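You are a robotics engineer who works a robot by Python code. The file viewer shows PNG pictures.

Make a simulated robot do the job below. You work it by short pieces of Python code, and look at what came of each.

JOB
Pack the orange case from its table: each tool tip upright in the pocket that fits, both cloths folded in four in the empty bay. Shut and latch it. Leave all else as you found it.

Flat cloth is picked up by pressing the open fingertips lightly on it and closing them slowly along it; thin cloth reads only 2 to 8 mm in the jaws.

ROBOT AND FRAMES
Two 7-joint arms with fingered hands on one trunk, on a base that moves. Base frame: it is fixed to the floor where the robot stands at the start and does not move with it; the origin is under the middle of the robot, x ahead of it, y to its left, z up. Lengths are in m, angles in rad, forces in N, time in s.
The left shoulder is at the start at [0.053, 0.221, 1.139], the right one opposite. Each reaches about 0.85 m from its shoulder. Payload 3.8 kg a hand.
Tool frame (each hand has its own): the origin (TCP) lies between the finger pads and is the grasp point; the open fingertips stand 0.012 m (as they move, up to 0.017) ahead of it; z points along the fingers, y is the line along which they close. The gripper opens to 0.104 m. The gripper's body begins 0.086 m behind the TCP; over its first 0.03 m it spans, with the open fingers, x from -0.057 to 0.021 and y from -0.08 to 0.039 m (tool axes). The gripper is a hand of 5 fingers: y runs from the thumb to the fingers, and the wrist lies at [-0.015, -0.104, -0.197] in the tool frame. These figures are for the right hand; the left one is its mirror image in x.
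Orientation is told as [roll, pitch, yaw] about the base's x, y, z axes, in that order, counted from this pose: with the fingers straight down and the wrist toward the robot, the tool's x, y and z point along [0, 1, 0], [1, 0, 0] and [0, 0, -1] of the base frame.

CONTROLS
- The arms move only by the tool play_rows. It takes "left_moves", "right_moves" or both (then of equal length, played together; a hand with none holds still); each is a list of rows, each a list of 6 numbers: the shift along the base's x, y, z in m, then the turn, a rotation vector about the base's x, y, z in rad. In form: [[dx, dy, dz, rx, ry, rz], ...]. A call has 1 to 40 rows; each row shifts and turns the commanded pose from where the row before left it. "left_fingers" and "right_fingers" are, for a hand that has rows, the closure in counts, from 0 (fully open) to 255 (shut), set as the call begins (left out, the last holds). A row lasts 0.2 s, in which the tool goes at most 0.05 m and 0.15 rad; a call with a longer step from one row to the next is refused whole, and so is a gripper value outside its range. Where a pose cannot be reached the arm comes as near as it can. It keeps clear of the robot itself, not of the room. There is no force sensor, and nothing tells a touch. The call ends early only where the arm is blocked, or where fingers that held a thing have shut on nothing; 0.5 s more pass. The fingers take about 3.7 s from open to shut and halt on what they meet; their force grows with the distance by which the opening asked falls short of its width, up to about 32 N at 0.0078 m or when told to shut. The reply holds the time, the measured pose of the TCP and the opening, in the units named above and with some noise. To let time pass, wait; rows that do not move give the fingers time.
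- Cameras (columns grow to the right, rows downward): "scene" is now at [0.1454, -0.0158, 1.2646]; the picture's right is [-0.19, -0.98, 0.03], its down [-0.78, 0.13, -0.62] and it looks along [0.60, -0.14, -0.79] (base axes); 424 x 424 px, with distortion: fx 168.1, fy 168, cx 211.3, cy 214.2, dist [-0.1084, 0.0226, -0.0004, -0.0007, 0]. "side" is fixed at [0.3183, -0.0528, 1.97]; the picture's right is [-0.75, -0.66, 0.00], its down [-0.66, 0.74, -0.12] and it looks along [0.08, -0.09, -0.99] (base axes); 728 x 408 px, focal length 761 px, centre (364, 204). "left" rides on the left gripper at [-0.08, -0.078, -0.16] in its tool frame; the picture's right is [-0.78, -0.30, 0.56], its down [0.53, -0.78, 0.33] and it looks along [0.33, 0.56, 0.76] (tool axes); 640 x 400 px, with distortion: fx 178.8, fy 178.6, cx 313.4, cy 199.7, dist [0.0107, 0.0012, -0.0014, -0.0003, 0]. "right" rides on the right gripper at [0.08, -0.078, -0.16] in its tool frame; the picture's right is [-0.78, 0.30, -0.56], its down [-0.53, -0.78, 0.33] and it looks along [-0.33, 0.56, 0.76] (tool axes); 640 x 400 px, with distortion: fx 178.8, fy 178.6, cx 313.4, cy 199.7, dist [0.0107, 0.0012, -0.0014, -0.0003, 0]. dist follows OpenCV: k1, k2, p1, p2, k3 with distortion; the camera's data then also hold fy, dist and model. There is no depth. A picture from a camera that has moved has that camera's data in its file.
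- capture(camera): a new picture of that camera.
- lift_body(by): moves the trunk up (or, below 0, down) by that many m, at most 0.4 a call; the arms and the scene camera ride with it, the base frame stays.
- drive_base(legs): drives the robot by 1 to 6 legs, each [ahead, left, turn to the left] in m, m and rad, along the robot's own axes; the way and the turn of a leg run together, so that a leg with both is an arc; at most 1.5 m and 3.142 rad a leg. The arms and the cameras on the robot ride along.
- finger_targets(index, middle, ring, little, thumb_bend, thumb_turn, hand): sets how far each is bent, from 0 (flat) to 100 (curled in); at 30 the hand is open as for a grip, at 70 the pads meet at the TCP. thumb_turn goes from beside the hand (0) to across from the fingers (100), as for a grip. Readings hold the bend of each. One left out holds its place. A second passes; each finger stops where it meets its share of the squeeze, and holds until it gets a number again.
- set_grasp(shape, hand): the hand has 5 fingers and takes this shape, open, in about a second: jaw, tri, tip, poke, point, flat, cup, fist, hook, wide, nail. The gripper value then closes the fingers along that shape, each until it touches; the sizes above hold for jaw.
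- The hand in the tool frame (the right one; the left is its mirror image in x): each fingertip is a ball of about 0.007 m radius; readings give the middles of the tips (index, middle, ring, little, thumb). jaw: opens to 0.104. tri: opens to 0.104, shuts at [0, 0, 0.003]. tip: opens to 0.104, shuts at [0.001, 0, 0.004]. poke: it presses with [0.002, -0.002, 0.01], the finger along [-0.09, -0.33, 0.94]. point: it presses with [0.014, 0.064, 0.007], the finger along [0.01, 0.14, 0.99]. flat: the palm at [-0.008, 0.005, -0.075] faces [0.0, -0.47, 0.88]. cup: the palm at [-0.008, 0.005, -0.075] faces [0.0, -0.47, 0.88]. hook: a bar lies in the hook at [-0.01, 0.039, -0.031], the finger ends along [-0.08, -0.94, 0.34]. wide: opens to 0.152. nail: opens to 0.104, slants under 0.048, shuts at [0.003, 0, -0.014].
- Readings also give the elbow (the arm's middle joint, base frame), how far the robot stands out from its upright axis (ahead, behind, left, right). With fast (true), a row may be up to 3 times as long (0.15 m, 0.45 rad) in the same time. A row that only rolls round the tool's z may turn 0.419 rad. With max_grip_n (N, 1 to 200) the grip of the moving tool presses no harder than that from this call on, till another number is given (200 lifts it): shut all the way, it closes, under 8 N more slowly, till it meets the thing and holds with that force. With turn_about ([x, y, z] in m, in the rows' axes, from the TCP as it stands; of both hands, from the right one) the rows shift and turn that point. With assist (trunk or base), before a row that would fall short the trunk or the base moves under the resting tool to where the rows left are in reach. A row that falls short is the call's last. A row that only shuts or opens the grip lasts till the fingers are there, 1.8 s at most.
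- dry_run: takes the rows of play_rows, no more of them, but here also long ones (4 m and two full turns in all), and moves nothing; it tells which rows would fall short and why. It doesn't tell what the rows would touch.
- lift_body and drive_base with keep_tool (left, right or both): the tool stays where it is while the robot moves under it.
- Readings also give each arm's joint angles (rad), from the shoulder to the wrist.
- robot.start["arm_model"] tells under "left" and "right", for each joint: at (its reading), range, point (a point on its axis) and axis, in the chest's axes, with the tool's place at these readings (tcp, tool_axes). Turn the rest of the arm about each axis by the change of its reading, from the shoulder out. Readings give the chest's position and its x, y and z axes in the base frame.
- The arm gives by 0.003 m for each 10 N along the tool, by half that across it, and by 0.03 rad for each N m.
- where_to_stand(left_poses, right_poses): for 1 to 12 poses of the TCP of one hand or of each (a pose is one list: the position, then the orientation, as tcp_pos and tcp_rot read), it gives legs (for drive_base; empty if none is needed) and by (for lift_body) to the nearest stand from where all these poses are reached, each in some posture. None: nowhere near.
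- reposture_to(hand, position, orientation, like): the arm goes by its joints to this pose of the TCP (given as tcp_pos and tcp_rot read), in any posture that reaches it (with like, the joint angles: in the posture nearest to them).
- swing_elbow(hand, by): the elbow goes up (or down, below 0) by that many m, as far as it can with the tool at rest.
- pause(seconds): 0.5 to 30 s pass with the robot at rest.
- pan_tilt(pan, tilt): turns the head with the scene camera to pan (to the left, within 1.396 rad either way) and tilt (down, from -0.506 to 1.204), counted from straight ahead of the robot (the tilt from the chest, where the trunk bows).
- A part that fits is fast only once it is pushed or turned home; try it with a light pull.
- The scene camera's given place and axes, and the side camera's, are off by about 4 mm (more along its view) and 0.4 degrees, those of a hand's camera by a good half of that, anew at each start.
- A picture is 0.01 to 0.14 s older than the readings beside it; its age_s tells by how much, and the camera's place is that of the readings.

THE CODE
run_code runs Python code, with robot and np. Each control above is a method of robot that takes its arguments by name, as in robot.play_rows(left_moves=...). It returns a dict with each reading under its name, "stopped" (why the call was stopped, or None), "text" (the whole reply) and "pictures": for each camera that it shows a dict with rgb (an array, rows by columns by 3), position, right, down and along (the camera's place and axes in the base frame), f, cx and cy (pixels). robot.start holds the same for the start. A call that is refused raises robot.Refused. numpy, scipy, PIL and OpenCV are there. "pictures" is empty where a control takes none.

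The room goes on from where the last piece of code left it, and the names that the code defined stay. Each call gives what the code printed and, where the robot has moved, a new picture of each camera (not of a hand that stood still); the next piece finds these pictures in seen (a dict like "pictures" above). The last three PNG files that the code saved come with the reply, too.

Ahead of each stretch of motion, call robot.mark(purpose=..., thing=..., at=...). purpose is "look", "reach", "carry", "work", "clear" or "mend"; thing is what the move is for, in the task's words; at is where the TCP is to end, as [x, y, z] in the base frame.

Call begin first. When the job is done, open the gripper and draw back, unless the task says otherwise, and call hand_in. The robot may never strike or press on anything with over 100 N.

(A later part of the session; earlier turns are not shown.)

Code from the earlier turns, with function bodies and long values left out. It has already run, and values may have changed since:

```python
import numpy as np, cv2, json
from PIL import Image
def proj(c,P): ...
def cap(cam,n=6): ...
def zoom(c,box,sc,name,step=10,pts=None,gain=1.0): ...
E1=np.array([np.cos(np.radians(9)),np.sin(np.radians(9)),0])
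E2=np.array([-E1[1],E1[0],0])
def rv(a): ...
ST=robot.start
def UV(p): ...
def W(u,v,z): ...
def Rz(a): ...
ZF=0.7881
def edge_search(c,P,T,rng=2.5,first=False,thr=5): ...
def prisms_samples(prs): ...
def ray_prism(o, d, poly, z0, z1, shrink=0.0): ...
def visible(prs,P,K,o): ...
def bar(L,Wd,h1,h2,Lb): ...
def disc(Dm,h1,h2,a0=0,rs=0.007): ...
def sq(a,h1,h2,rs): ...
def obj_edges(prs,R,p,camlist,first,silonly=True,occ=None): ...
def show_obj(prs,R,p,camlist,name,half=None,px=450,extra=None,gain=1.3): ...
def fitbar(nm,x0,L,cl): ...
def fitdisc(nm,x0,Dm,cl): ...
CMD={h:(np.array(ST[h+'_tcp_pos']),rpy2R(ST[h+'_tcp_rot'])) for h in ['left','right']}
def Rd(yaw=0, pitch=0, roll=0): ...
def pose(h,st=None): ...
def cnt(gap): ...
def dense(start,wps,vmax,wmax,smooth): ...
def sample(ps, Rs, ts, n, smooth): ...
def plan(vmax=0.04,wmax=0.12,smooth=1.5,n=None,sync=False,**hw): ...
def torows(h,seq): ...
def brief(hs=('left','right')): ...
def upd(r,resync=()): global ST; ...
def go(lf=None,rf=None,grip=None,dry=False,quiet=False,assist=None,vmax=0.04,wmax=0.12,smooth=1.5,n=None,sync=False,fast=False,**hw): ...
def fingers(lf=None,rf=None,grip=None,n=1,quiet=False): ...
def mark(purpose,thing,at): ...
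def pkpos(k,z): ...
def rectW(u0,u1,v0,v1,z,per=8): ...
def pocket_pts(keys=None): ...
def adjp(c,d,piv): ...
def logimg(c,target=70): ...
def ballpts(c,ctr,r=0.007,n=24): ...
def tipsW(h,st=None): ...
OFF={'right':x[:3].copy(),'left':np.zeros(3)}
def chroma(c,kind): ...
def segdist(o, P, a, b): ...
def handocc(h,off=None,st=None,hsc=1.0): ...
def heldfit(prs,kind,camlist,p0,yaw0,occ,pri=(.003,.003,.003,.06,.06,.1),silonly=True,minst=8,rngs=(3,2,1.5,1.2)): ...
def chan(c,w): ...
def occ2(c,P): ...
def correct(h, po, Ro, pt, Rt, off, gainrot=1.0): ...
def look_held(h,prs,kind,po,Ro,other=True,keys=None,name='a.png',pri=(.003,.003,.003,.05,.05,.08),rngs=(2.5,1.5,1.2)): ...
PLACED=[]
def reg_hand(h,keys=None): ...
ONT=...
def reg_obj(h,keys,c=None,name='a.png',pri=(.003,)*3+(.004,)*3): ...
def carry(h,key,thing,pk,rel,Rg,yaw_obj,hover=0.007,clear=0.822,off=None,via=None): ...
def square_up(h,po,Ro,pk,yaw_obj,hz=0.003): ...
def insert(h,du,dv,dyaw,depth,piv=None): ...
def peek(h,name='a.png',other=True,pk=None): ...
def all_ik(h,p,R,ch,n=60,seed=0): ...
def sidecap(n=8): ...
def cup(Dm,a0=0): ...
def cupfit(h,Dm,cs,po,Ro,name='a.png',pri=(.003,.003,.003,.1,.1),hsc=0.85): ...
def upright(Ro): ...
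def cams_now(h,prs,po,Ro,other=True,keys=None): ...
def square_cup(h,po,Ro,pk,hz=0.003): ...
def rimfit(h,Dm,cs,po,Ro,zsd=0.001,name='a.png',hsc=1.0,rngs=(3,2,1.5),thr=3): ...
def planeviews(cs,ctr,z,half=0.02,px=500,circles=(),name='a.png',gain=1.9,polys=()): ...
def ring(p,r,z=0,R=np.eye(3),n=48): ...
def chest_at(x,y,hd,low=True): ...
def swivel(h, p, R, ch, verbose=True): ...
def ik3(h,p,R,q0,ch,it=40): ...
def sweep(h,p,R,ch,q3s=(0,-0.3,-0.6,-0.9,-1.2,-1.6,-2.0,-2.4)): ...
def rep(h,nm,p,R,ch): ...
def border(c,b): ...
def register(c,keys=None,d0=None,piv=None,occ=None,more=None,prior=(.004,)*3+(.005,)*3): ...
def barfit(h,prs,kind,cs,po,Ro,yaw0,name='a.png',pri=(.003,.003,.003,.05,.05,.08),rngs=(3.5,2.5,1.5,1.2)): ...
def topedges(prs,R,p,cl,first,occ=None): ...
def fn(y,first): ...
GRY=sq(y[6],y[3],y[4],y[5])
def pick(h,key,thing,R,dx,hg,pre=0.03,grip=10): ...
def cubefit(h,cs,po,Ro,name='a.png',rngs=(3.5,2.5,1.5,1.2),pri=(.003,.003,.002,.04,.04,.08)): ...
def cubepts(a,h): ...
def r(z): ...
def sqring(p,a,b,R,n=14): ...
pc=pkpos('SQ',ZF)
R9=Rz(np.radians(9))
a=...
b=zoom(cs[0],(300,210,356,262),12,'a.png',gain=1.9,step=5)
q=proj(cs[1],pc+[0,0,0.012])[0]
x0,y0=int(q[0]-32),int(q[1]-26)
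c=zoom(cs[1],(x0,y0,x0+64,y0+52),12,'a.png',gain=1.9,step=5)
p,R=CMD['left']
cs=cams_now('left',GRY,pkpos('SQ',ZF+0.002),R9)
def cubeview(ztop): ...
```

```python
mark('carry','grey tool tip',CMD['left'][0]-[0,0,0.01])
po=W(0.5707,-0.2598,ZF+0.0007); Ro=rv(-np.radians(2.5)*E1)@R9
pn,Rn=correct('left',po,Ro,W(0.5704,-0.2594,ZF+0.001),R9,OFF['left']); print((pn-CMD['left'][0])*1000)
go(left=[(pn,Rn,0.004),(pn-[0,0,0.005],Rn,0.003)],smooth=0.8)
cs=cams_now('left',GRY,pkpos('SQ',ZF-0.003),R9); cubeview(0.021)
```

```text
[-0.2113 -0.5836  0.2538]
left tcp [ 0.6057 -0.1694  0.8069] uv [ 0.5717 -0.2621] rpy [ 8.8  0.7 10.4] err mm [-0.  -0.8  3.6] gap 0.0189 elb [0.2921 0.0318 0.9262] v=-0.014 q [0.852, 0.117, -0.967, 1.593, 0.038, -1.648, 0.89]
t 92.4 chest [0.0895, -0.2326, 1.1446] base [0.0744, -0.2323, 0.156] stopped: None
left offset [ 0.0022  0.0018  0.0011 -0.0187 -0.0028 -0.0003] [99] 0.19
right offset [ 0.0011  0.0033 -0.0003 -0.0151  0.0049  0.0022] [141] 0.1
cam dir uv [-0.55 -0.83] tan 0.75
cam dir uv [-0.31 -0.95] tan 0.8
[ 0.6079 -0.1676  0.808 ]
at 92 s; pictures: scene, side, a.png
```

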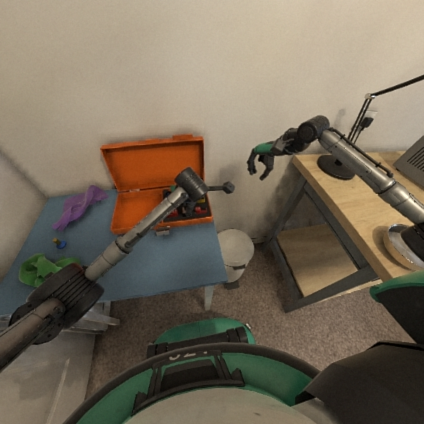

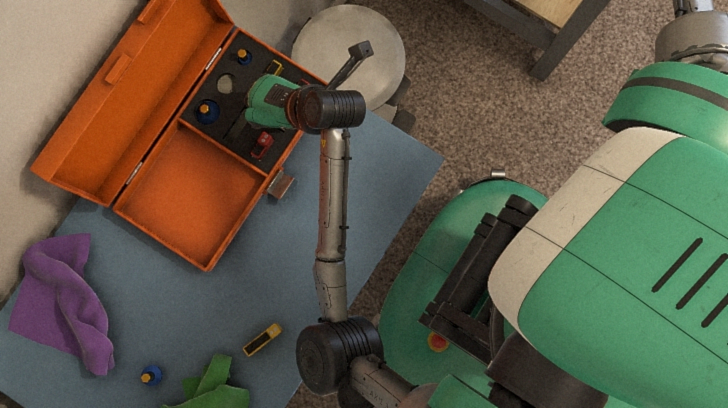

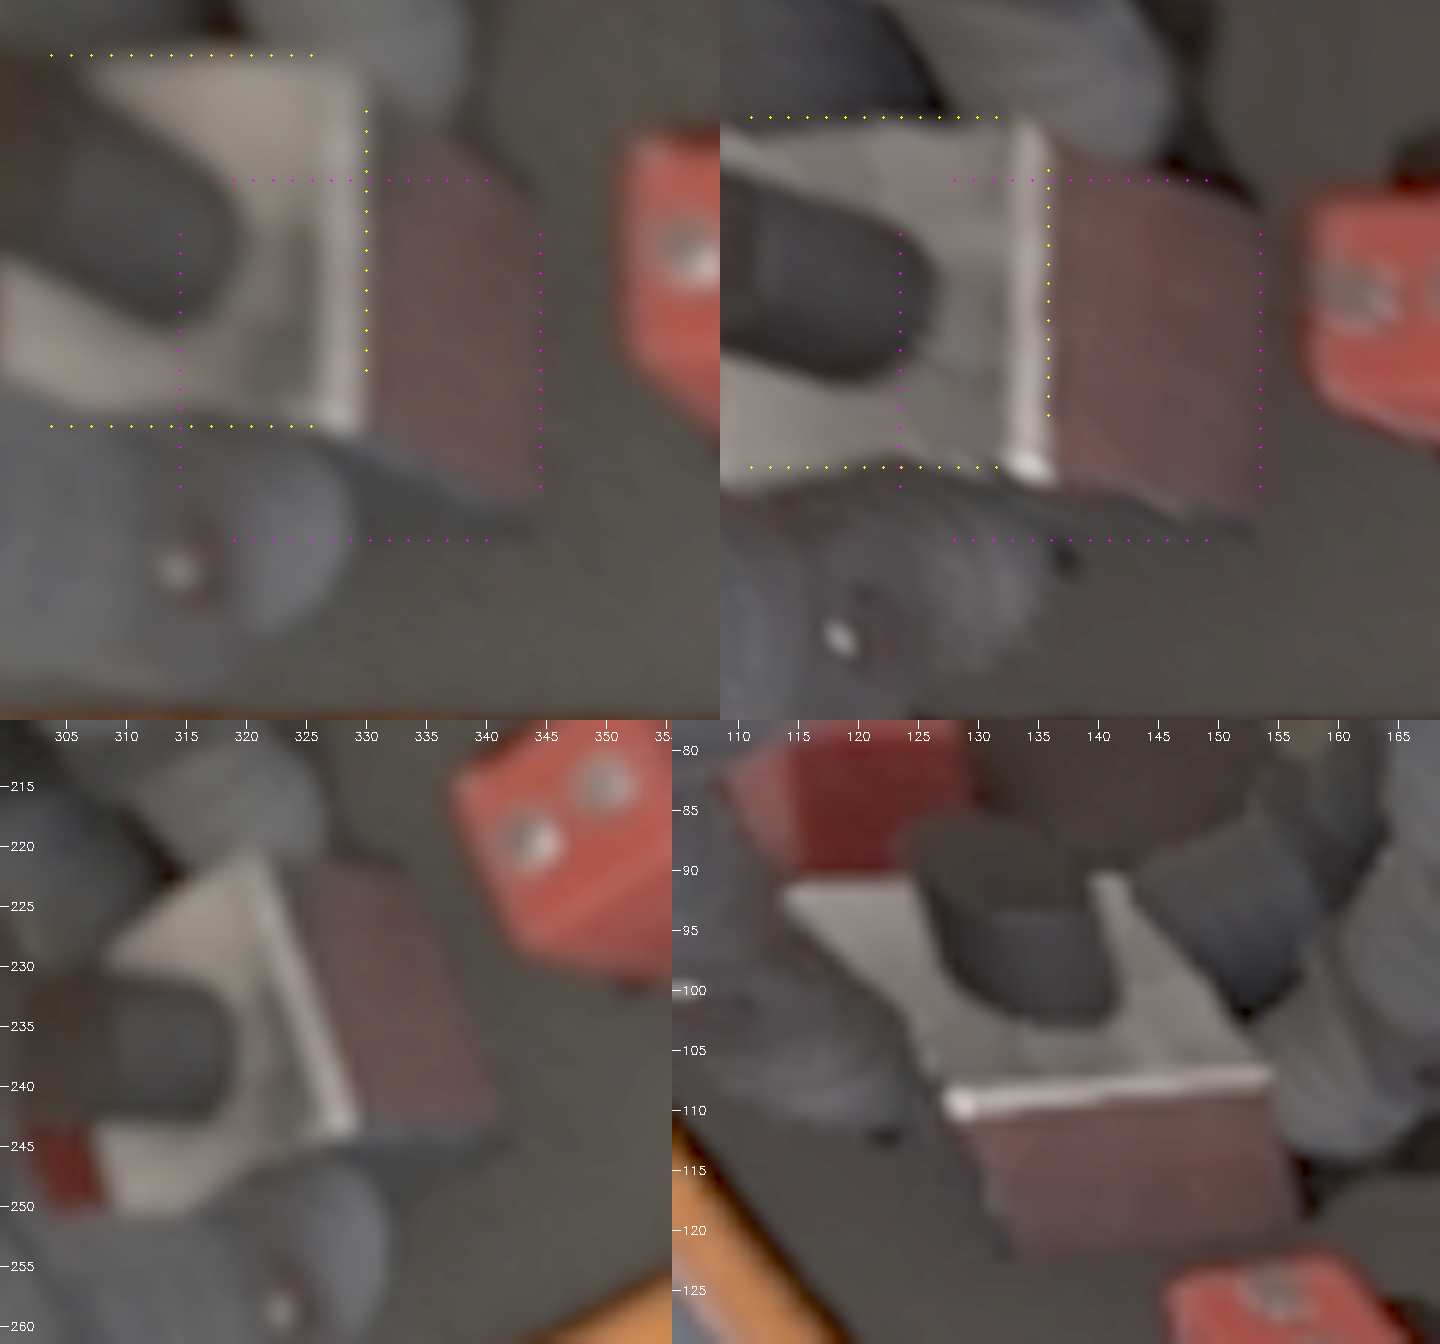

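```python
p,R=CMD['left']; mark('mend','grey tool tip',p-[0,0,0.005])
p1=p+[0,0,0.0052]; p2=p1+0.0005*E1+0.0013*E2
go(left=[(p1,R,0.005),(p2,R,0.002),(p2-[0,0,0.005],R,0.0025)],smooth=0.5)
cs=cams_now('left',GRY,pkpos('SQ',ZF-0.003),R9); cubeview(0.021)
```

```text
left tcp [ 0.6061 -0.1689  0.8071] uv [ 0.5722 -0.2616] rpy [ 8.8  0.8 10.4] err mm [ 0.1 -1.6  3.6] gap 0.0189 elb [0.2921 0.0318 0.9262] v=-0.014 q [0.852, 0.117, -0.963, 1.592, 0.042, -1.648, 0.887]
t 93.8 chest [0.0893, -0.2329, 1.1446] base [0.0743, -0.2323, 0.156] stopped: None
left offset [ 0.002   0.0016  0.0013 -0.0199 -0.0032 -0.0009] [101] 0.2
right offset [ 0.0006  0.0034 -0.0001 -0.0153  0.0042  0.0009] [142] 0.09
cam dir uv [-0.55 -0.83] tan 0.74
cam dir uv [-0.32 -0.95] tan 0.8
[ 0.6081 -0.1673  0.8084]
at 94 s; pictures: scene, side, a.png
```

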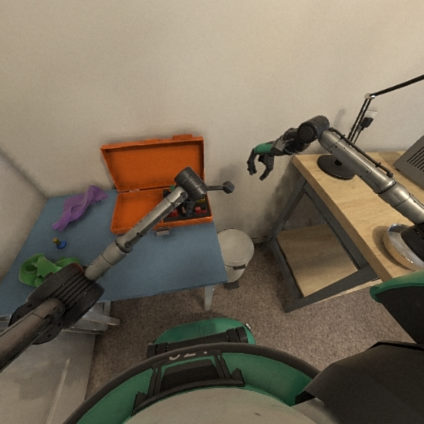

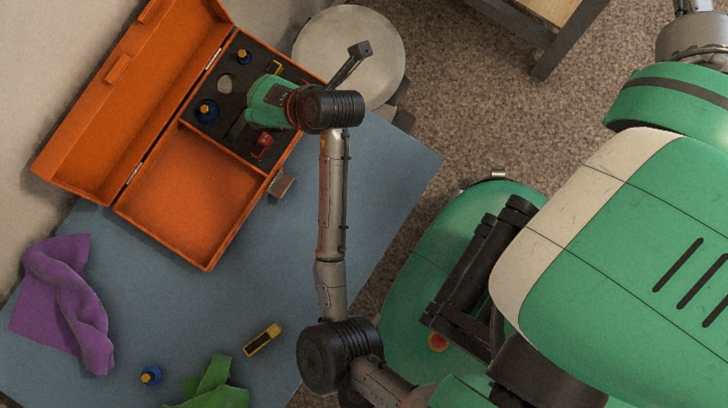

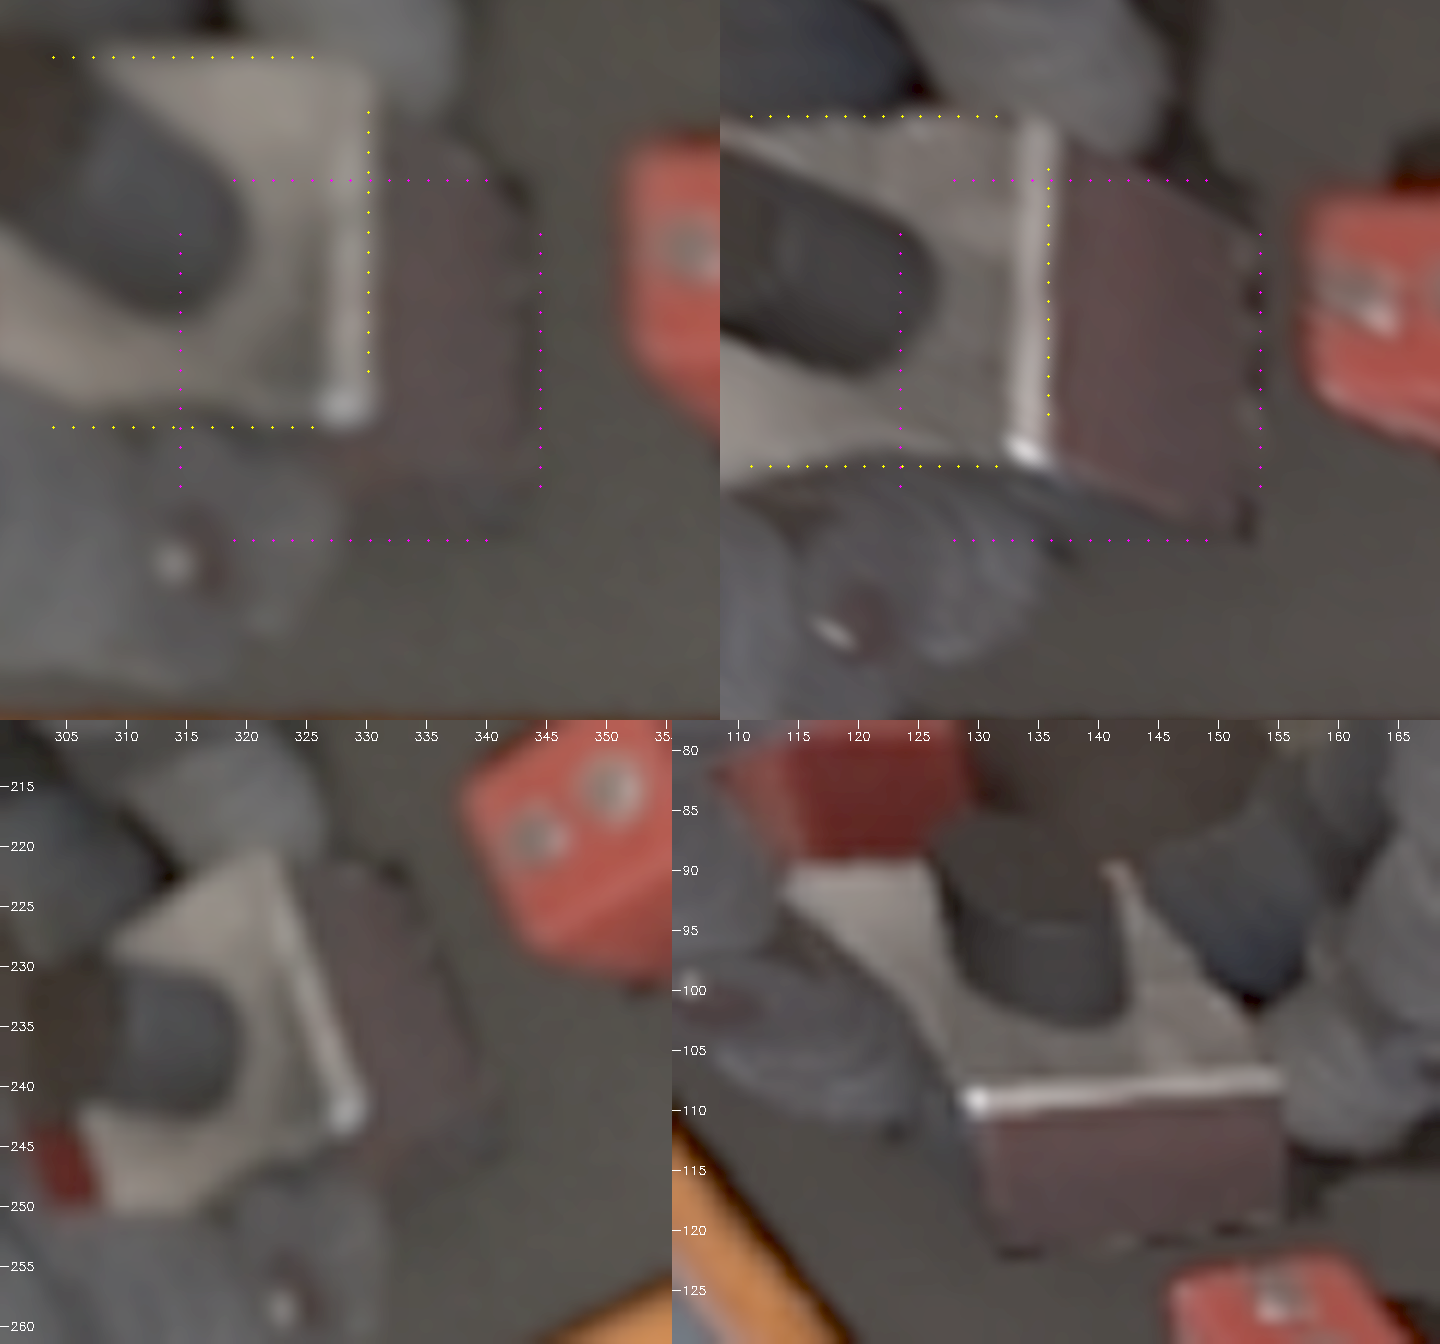

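```python
p,R=CMD['left']; go(left=[(p+[0,0,0.009],R,0.005)],smooth=0.6)
cs=cams_now('left',GRY,pkpos('SQ',ZF+0.003),R9); cubeview(0.028); print(ST['left_fingertips'])
```

```text
left tcp [ 0.606  -0.1679  0.8139] uv [ 0.5723 -0.2606] rpy [ 8.8  0.9 10.5] err mm [-0.  -0.6  1.4] gap 0.0189 elb [0.294  0.0328 0.9268] v=-0.014 q [0.859, 0.115, -0.955, 1.604, 0.045, -1.667, 0.88]
t 94.8 chest [0.0897, -0.2327, 1.1445] base [0.0743, -0.2323, 0.156] stopped: None
left offset [ 0.0018  0.0019  0.0011 -0.0186 -0.0016 -0.0012] [105] 0.2
right offset [ 0.001   0.0033 -0.0001 -0.0149  0.006   0.0018] [138] 0.1
cam dir uv [-0.56 -0.83] tan 0.71
cam dir uv [-0.31 -0.95] tan 0.8
[ 0.6078 -0.166   0.815 ]
[[-0.0091, 0.0156, 0.0041], [0.0089, 0.017, 0.0037], [0.0249, -0.0052, -0.0654], [0.0366, -0.0051, -0.0699], [0.001, -0.021, 0.0033]]
at 95 s; pictures: scene, left, side, a.png
```

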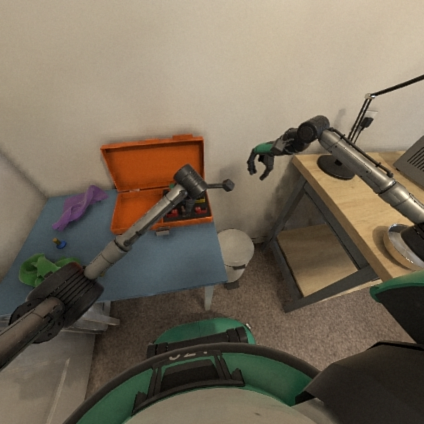

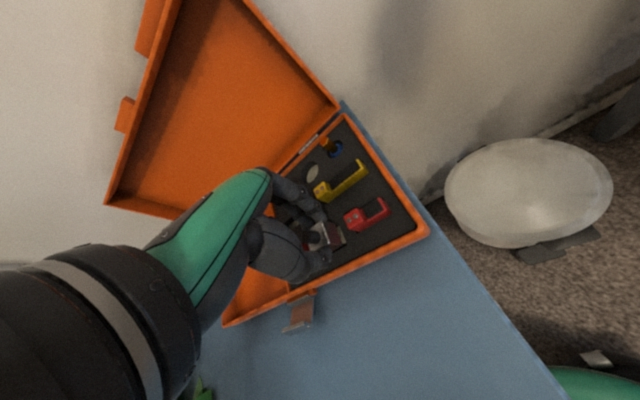

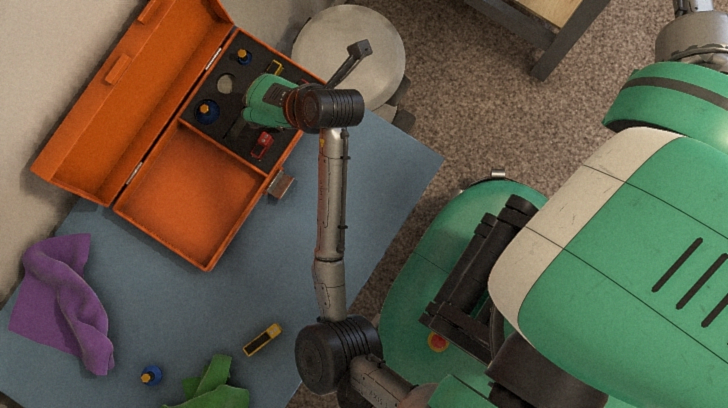

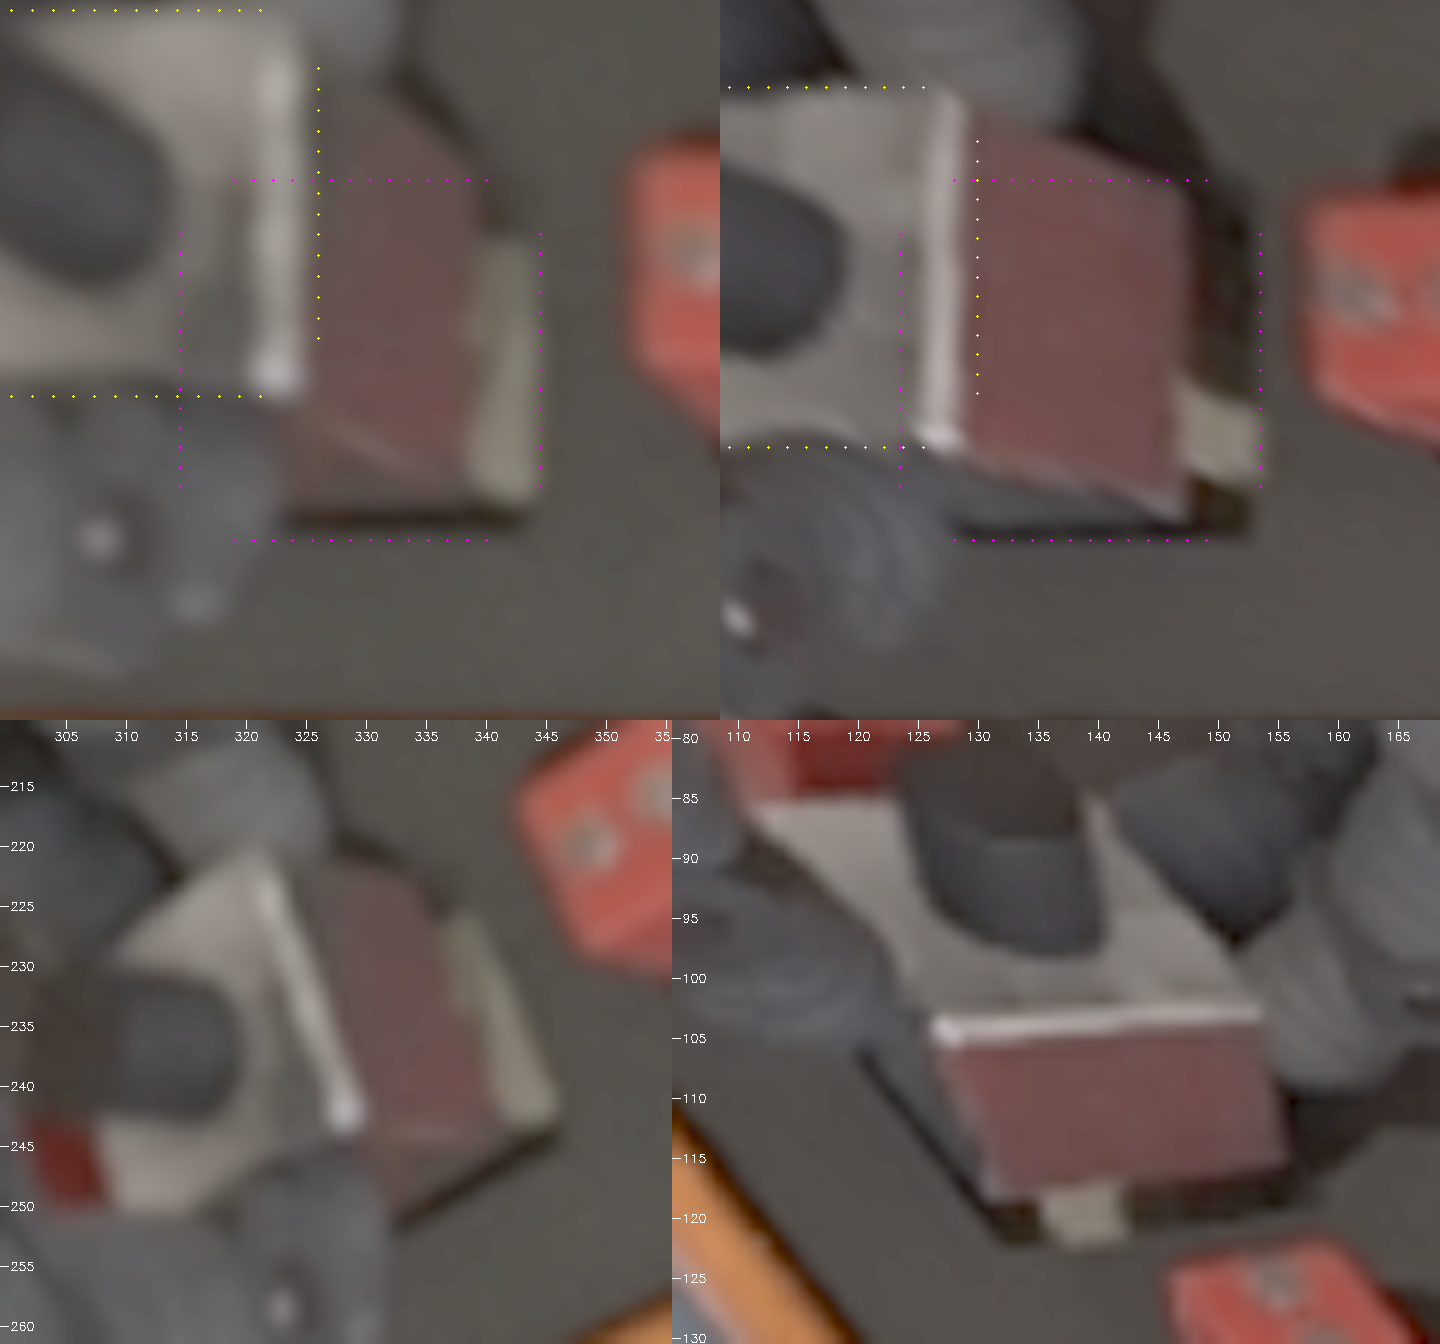

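```python
def planeimg(c,ctr,z,half,px):
    res=2*half/px; a=(np.arange(px)-px/2+.5)*res; U,V=np.meshgrid(-a,-a,indexing='ij'); c0=UV(ctr)
    P=(U.ravel()+c0[0])[:,None]*E1+(V.ravel()+c0[1])[:,None]*E2+[0,0,z]; uv=proj(c,P).astype(np.float32).reshape(px,px,2)
    return cv2.remap(c['rgb'].astype(np.float32),uv[...,0],uv[...,1],cv2.INTER_LANCZOS4)
cs=cams_now('left',GRY,pkpos('SQ',ZF+0.005),R9)
for k,c in enumerate(cs):
    c['rgb']=cap(('left','right')[k],30)['rgb']
I=[cv2.GaussianBlur(planeimg(c,pc,ZF,0.03,720),(0,0),3).mean(2) for c in cs]
def trace(im,vert,lo,hi,a,b,mode):
    pts=[]
    for t in range(a,b,6):
        pr=im[t,lo:hi] if vert else im[lo:hi,t]; g=pr if mode=='ridge' else np.gradient(pr)*(1 if mode=='up' else -1)
        pts.append((t,lo+g.argmax()))
    pts=np.array(pts,float); s,o=np.polyfit(pts[:,0],pts[:,1],1); return round(np.degrees(s)*(1 if vert else -1),2),round(pts[:,1].mean(),1),round((pts[:,1]-s*pts[:,0]-o).std(),1)
print('highlight',trace(I[0],1,250,310,70,340,'ridge'),trace(I[1],1,200,250,130,400,'ridge'))
print('right bottom',trace(I[0],1,445,500,270,450,'up'),trace(I[1],1,440,490,220,360,'down'))
print('near bottom',trace(I[0],0,490,530,320,450,'down'),trace(I[1],0,505,535,260,430,'down'))
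print('far top',trace(I[1],0,60,110,80,200,'up'))
print('pocket near',trace(I[0],0,525,560,320,500,'up'),trace(I[1],0,530,560,260,510,'up'),'pocket right',trace(I[0],1,525,560,270,480,'down'),trace(I[1],1,520,560,230,380,'up'))
```

```text
left offset [ 0.0019  0.0019  0.0009 -0.0192 -0.0031 -0.0011] [111] 0.2
right offset [ 0.0008  0.0034 -0.0001 -0.0152  0.0042  0.0018] [143] 0.1
highlight (np.float64(1.26), np.float64(279.9), np.float64(1.3)) (np.float64(-0.51), np.float64(222.9), np.float64(1.8))
right bottom (np.float64(1.67), np.float64(482.0), np.float64(11.6)) (np.float64(0.42), np.float64(466.4), np.float64(1.4))
near bottom (np.float64(1.35), np.float64(506.6), np.float64(0.7)) (np.float64(3.66), np.float64(521.0), np.float64(4.0))
far top (np.float64(-1.37), np.float64(91.6), np.float64(2.2))
pocket near (np.float64(0.38), np.float64(532.6), np.float64(1.0)) (np.float64(0.78), np.float64(542.3), np.float64(0.5)) pocket right (np.float64(-0.4), np.float64(537.3), np.float64(1.0)) (np.float64(1.31), np.float64(538.3), np.float64(1.4))
at 95 s; pictures: none, as the robot has not moved
```

```python
p,R=CMD['left']; go(left=[(p+0.00045*E1-0.0013*E2-[0,0,0.0038],R,0.003)],smooth=0.6)
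cs=cams_now('left',GRY,pkpos('SQ',ZF+0.002),R9)
planeviews(cs,pc,ZF,half=0.03,px=720,circles=[(sqring(pc,.03,.03,R9),(255,0,255)),(sqring(pc+[0,0,0.0265],.027,.027,R9),(255,255,0))]); print(pose('left')[0]+OFF['left'])
```

```text
left tcp [ 0.6071 -0.1693  0.8101] uv [ 0.5731 -0.2622] rpy [ 8.8  0.8 10.5] err mm [ 0.4 -0.8  1.4] gap 0.0187 elb [0.2931 0.0309 0.927 ] v=-0.015 q [0.855, 0.112, -0.958, 1.593, 0.042, -1.656, 0.881]
t 95.6 chest [0.0897, -0.2328, 1.1445] base [0.0743, -0.2323, 0.156] stopped: None
left offset [ 0.0021  0.0017  0.0014 -0.0194 -0.0022 -0.0019] [98] 0.12
right offset [ 0.001   0.0034 -0.0004 -0.0145  0.0042  0.0023] [140] 0.1
cam dir uv [-0.55 -0.84] tan 0.72
cam dir uv [-0.31 -0.95] tan 0.8
[ 0.6092 -0.1676  0.8115]
at 96 s; pictures: scene, left, side, a.png
```

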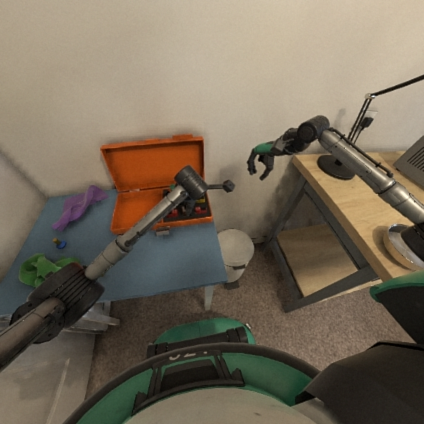

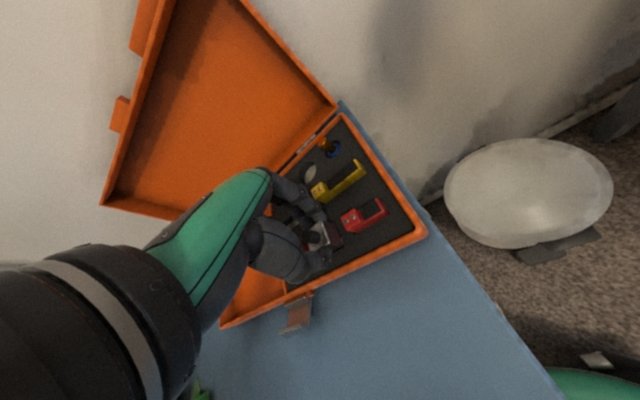

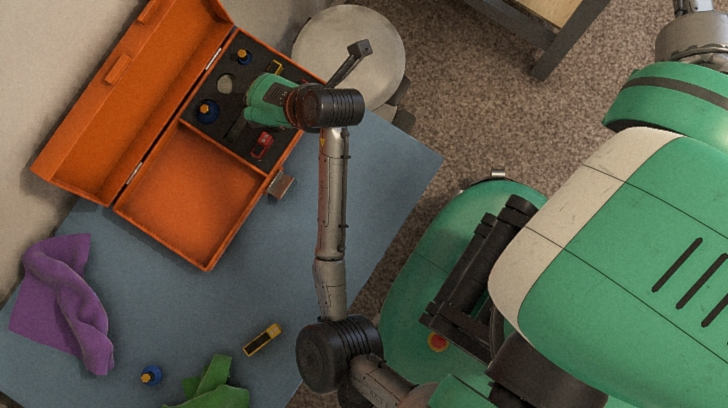

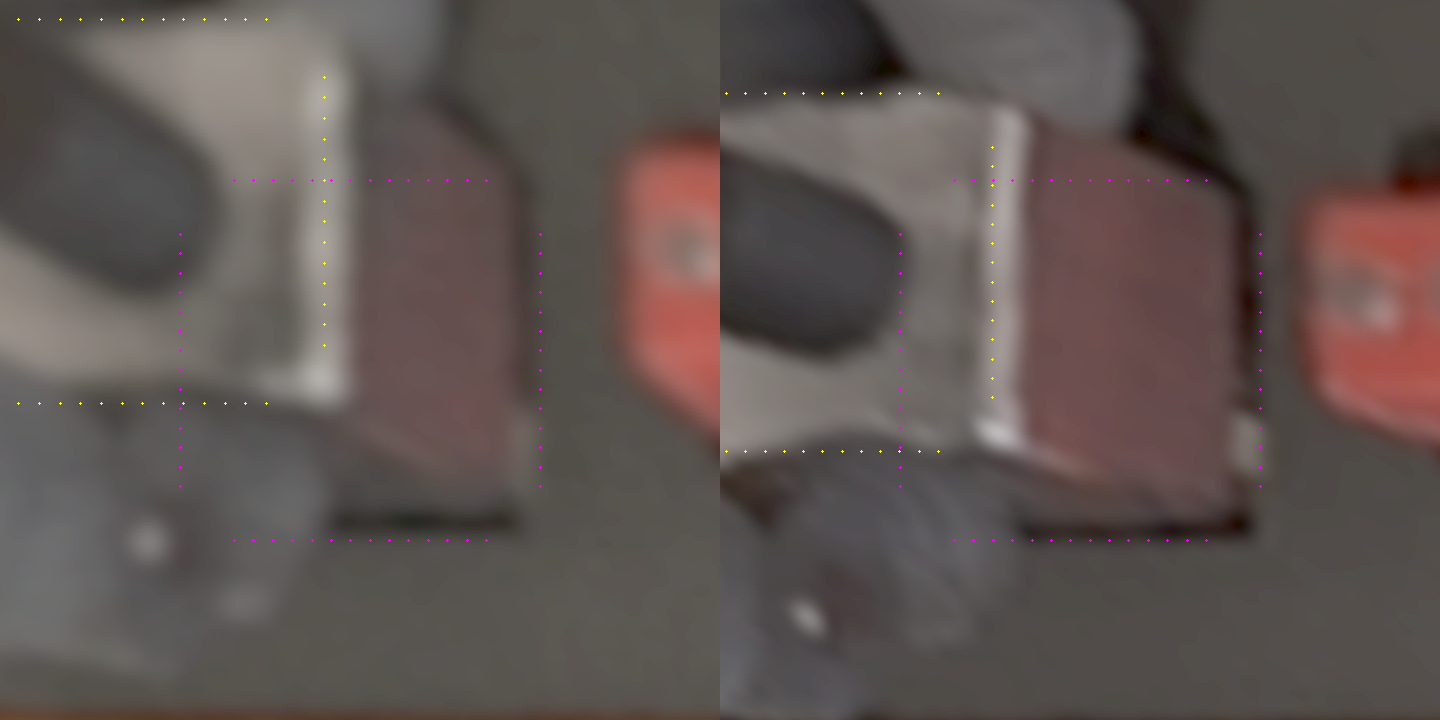

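```python
mark('carry','grey tool tip',CMD['left'][0]-[0,0,0.01])
p,R=CMD['left']; p1=p-0.0003*E1+0.0003*E2
go(left=[(p1,R,0.002),(p1-[0,0,0.006],R,0.003)],smooth=0.6)
e=(pose('left')[0]-CMD['left'][0])[2]
if e<0.0022: go(left=[(p1-[0,0,0.0095],R,0.004)],smooth=0.4)
cs=cams_now('left',GRY,pkpos('SQ',ZF-0.005),R9)
planeviews(cs,pc,ZF,half=0.03,px=600,circles=[(sqring(pc,.03,.03,R9),(255,0,255)),(sqring(pc+[0,0,0.017],.027,.027,R9),(255,255,0))]); print(pose('left')[0]+OFF['left'])
```

```text
left tcp [ 0.6064 -0.1701  0.8076] uv [ 0.5723 -0.2629] rpy [ 8.8  0.6 10.5] err mm [ 0.1 -1.9  4.9] gap 0.0187 elb [0.2919 0.0309 0.9259] v=-0.015 q [0.85, 0.112, -0.962, 1.592, 0.037, -1.648, 0.887]
t 96.3 chest [0.0892, -0.2329, 1.1446] base [0.0743, -0.2323, 0.156] stopped: None
left offset [ 0.002   0.0016  0.0012 -0.0203 -0.0026 -0.0016] [99] 0.14
right offset [ 0.0006  0.0036  0.     -0.0165  0.0035  0.0011] [142] 0.1
cam dir uv [-0.55 -0.83] tan 0.74
cam dir uv [-0.32 -0.95] tan 0.8
[ 0.6084 -0.1685  0.8088]
at 96 s; pictures: scene, side, a.png
```

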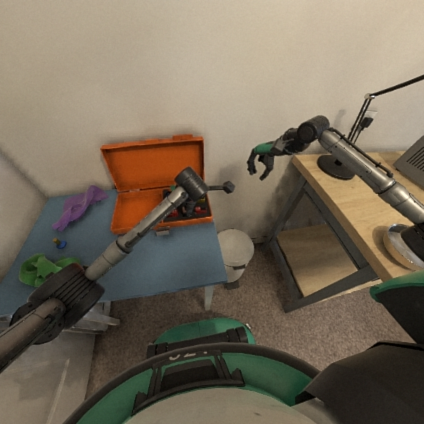

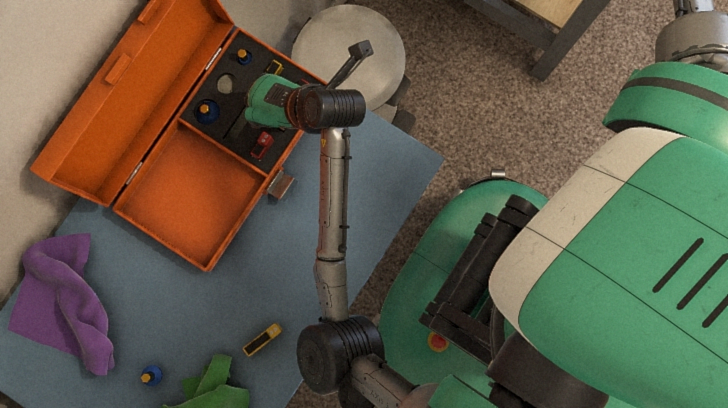

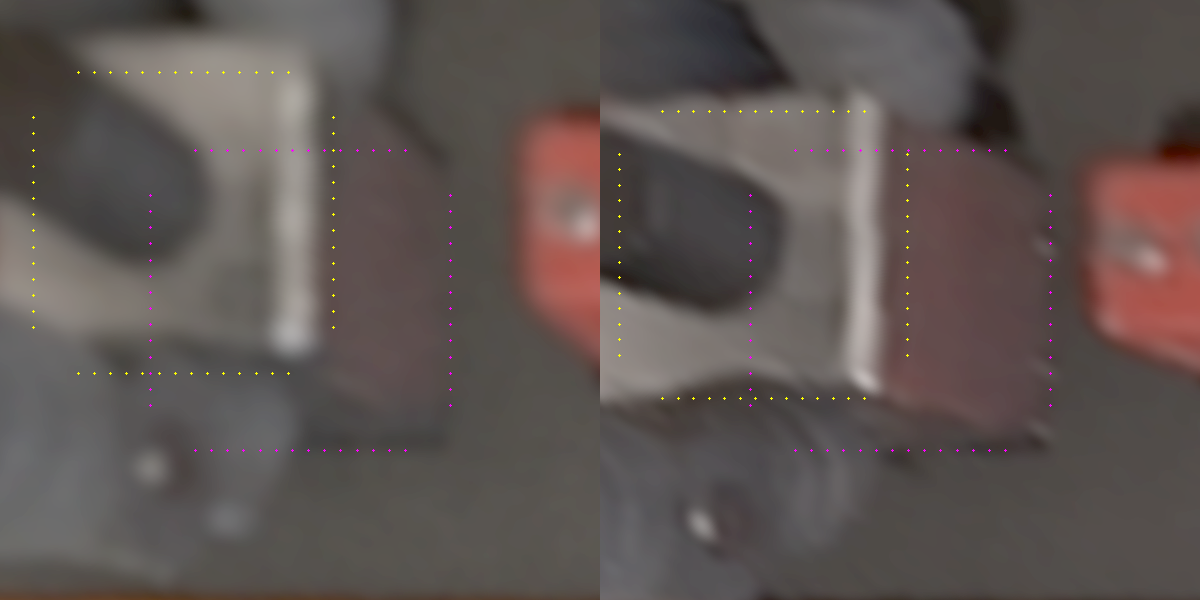

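```python
p,R=CMD['left']; mark('mend','grey tool tip',p-[0,0,0.004])
go(left=[(p+[0,0,0.0062],R,0.005),(p+[0,0,0.0062]+0.0012*E2+0.0001*E1,R,0.002)],smooth=0.5)
cs=cams_now('left',GRY,pkpos('SQ',ZF+0.002),R9)
planeviews(cs,pc,ZF,half=0.03,px=720,circles=[(sqring(pc,.03,.03,R9),(255,0,255)),(sqring(pc+[0,0,0.026],.0265,.0265,R9),(255,255,0))]); print(pose('left')[0]+OFF['left'])
```

```text
left tcp [ 0.6056 -0.168   0.8104] uv [ 0.5719 -0.2607] rpy [ 8.8  0.8 10.5] err mm [-0.6 -1.   1.5] gap 0.0187 elb [0.2939 0.035  0.9289] v=-0.011 q [0.864, 0.126, -0.972, 1.6, 0.058, -1.656, 0.895]
t 97.2 chest [0.0895, -0.2328, 1.145] base [0.0743, -0.2323, 0.156] stopped: None
left offset [ 0.0022  0.0017  0.001  -0.0204 -0.0034 -0.0006] [104] 0.16
right offset [ 0.0009  0.0034 -0.0004 -0.0147  0.0044  0.0017] [140] 0.1
cam dir uv [-0.56 -0.83] tan 0.72
cam dir uv [-0.31 -0.95] tan 0.8
[ 0.6078 -0.1663  0.8114]
at 97 s; pictures: scene, side, a.png
```

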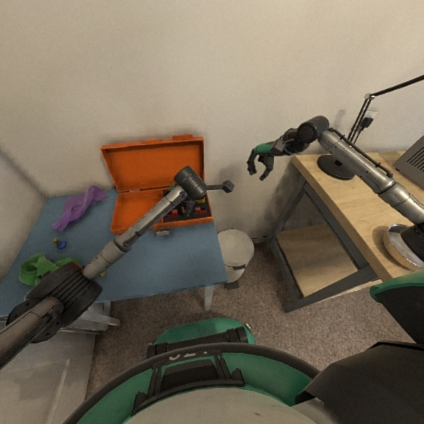

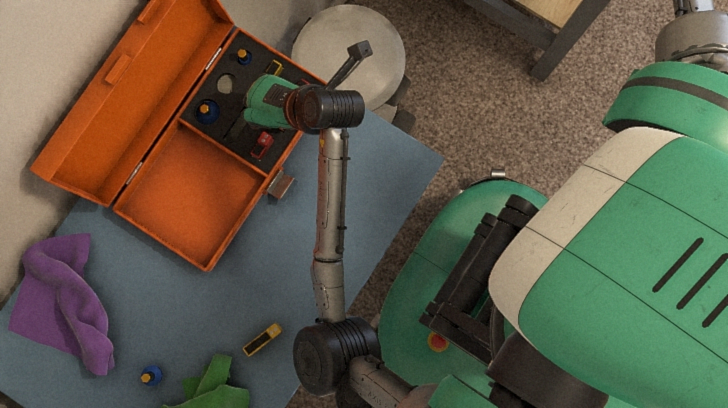

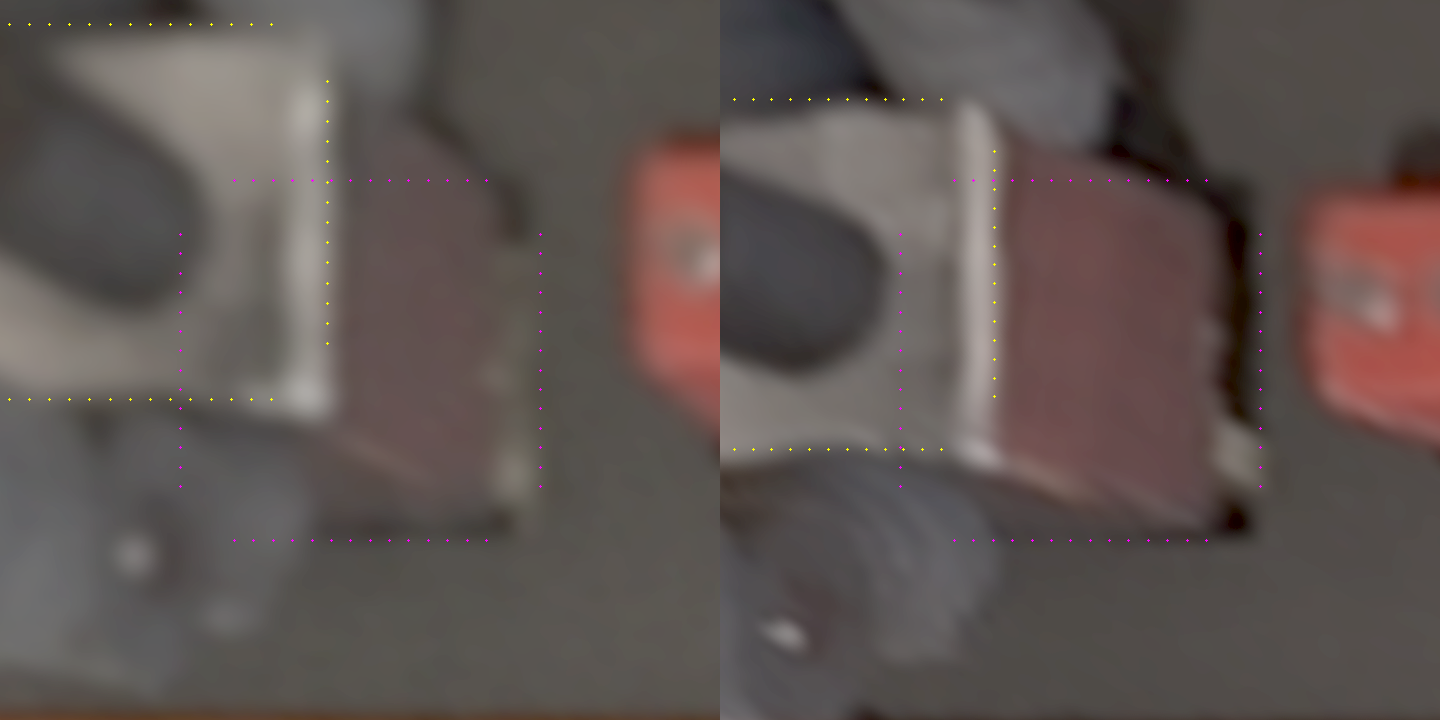

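```python
p,R=CMD['left']; p1=p+0.0010*E1-0.0002*E2
go(left=[(p1,R,0.002),(p1-[0,0,0.0048],R,0.002)],smooth=0.5)
e=(pose('left')[0]-CMD['left'][0])[2]
if e<0.002: go(left=[(p1-[0,0,0.0095],R,0.004)],smooth=0.4)
cs=cams_now('left',GRY,pkpos('SQ',ZF-0.005),R9)
planeviews(cs,pc,ZF,half=0.03,px=600,circles=[(sqring(pc,.03,.03,R9),(255,0,255)),(sqring(pc+[0,0,0.017],.027,.027,R9),(255,255,0))]); print(pose('left')[0]+OFF['left'])
```

```text
left tcp [ 0.6078 -0.1679  0.8055] uv [ 0.5741 -0.2609] rpy [ 8.8  0.9 10.5] err mm [ 0.5 -0.8  1.4] gap 0.0187 elb [0.2939 0.035  0.9281] v=-0.011 q [0.862, 0.124, -0.974, 1.585, 0.054, -1.642, 0.895]
t 98.3 chest [0.0895, -0.2328, 1.145] base [0.0743, -0.2323, 0.156] stopped: None
left tcp [ 0.6072 -0.168   0.8016] uv [ 0.5734 -0.2609] rpy [ 8.8  0.9 10.5] err mm [-0.1 -0.9  2.2] gap 0.0187 elb [0.2918 0.035  0.9268] v=-0.011 q [0.855, 0.124, -0.977, 1.581, 0.051, -1.634, 0.899]
t 99.0 chest [0.0896, -0.2328, 1.145] base [0.0743, -0.2323, 0.156] stopped: None
left offset [ 0.002   0.0016  0.0014 -0.0203 -0.0028  0.0002] [99] 0.17
right offset [ 0.0011  0.0034 -0.0003 -0.015   0.0047  0.0027] [141] 0.1
cam dir uv [-0.55 -0.84] tan 0.76
cam dir uv [-0.31 -0.95] tan 0.8
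[ 0.6092 -0.1664  0.803 ]
at 99 s; pictures: scene, left, side, a.png
```

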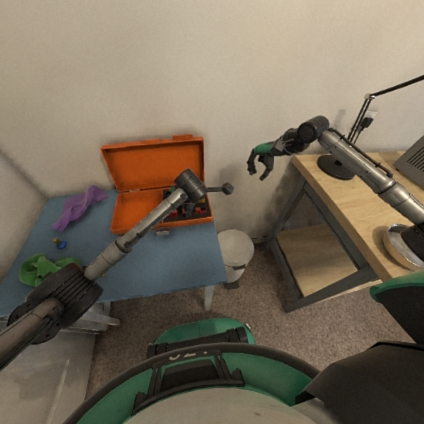

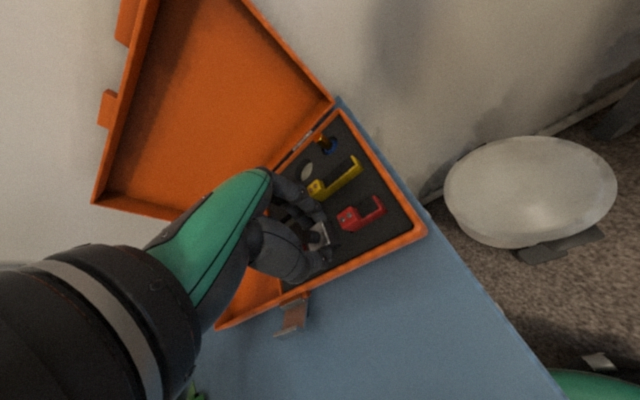

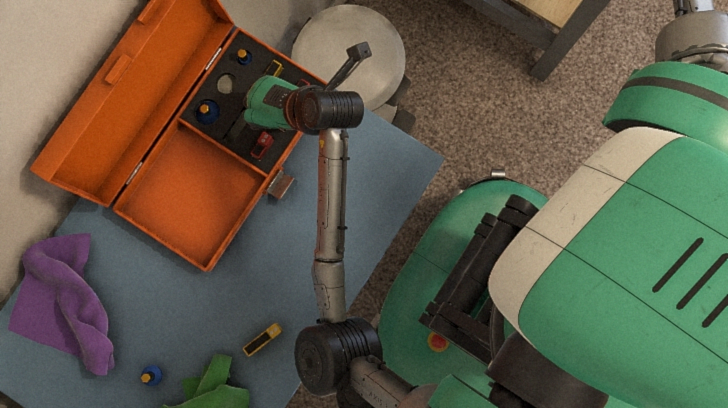

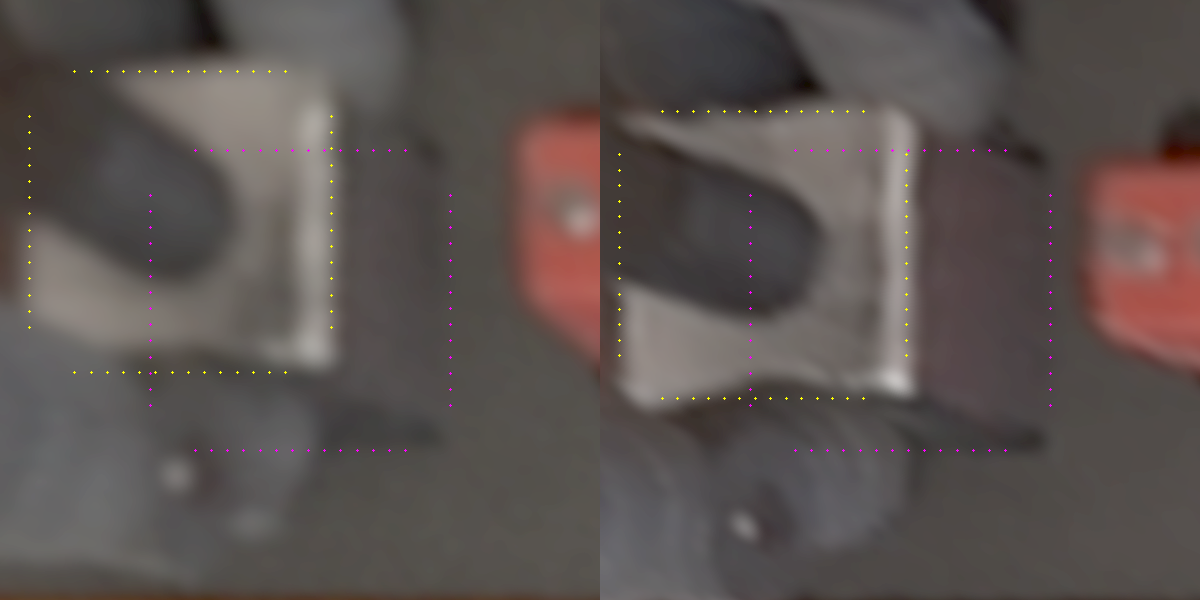

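```python
pc=CMD['left'][0]; mark('clear','grey tool tip',pc+[0,0,0.04])
fingers(lf=cnt(0.034),quiet=True)
PLACED.append((GRY,R9,pkpos('SQ',ZF-0.012)))
OFF['left']=np.array([0.0017,-0.002,-0.001]); RM=Rd(26)
tgt=ONT['M'][2]+[0,0,0.0325]-OFF['left']; mark('reach','middle blue tool tip',tgt)
w=[(pc+[0,0,0.055],None,0.03),(tgt+[0.02,-0.03,0.07],RM),(tgt+[0,0,0.035],RM,0.025)]
go(left=w,dry=True)
go(left=w,lf=cnt(0.03))
cr,x=reg_obj('left',['M','Y2'],name=None); CM1=cr; cs_=sidecap()
a=np.hstack([show_obj(*ONT[k],[cr],None,px=400,gain=1.5) for k in ['M']]+[show_obj(*q,[cs_],None,px=400,gain=1.5,extra=pocket_pts()[0]) for q in PLACED[-2:]])
Image.fromarray(a).save('a.png')
```

```text
left rows 16 model err 0.0000 q [-0.06  1.07  0.16  1.97  0.72 -1.16  0.63] elbow [0.0554 0.2469 0.9996] max elbow v 0.236
['every row is in reach']
left tcp [0.483  0.2647 0.8329] uv [0.5185 0.1859] rpy [-0.1  0.1 25.9] err mm [-0.6 -0.3  1.9] gap 0.0277 elb [0.0561 0.24   0.987 ] v=0.228 q [-0.038, 1.014, 0.185, 1.977, 0.71, -1.201, 0.586]
t 104.1 chest [0.0894, -0.2327, 1.1449] base [0.0743, -0.2323, 0.156] stopped: None
offset [ 0.0004  0.0007 -0.0021 -0.0155 -0.0012  0.0081] [29, 14] 0.18 [0.0003 0.0004 0.0005]
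at 104 s; pictures: scene, left, side, a.png
```

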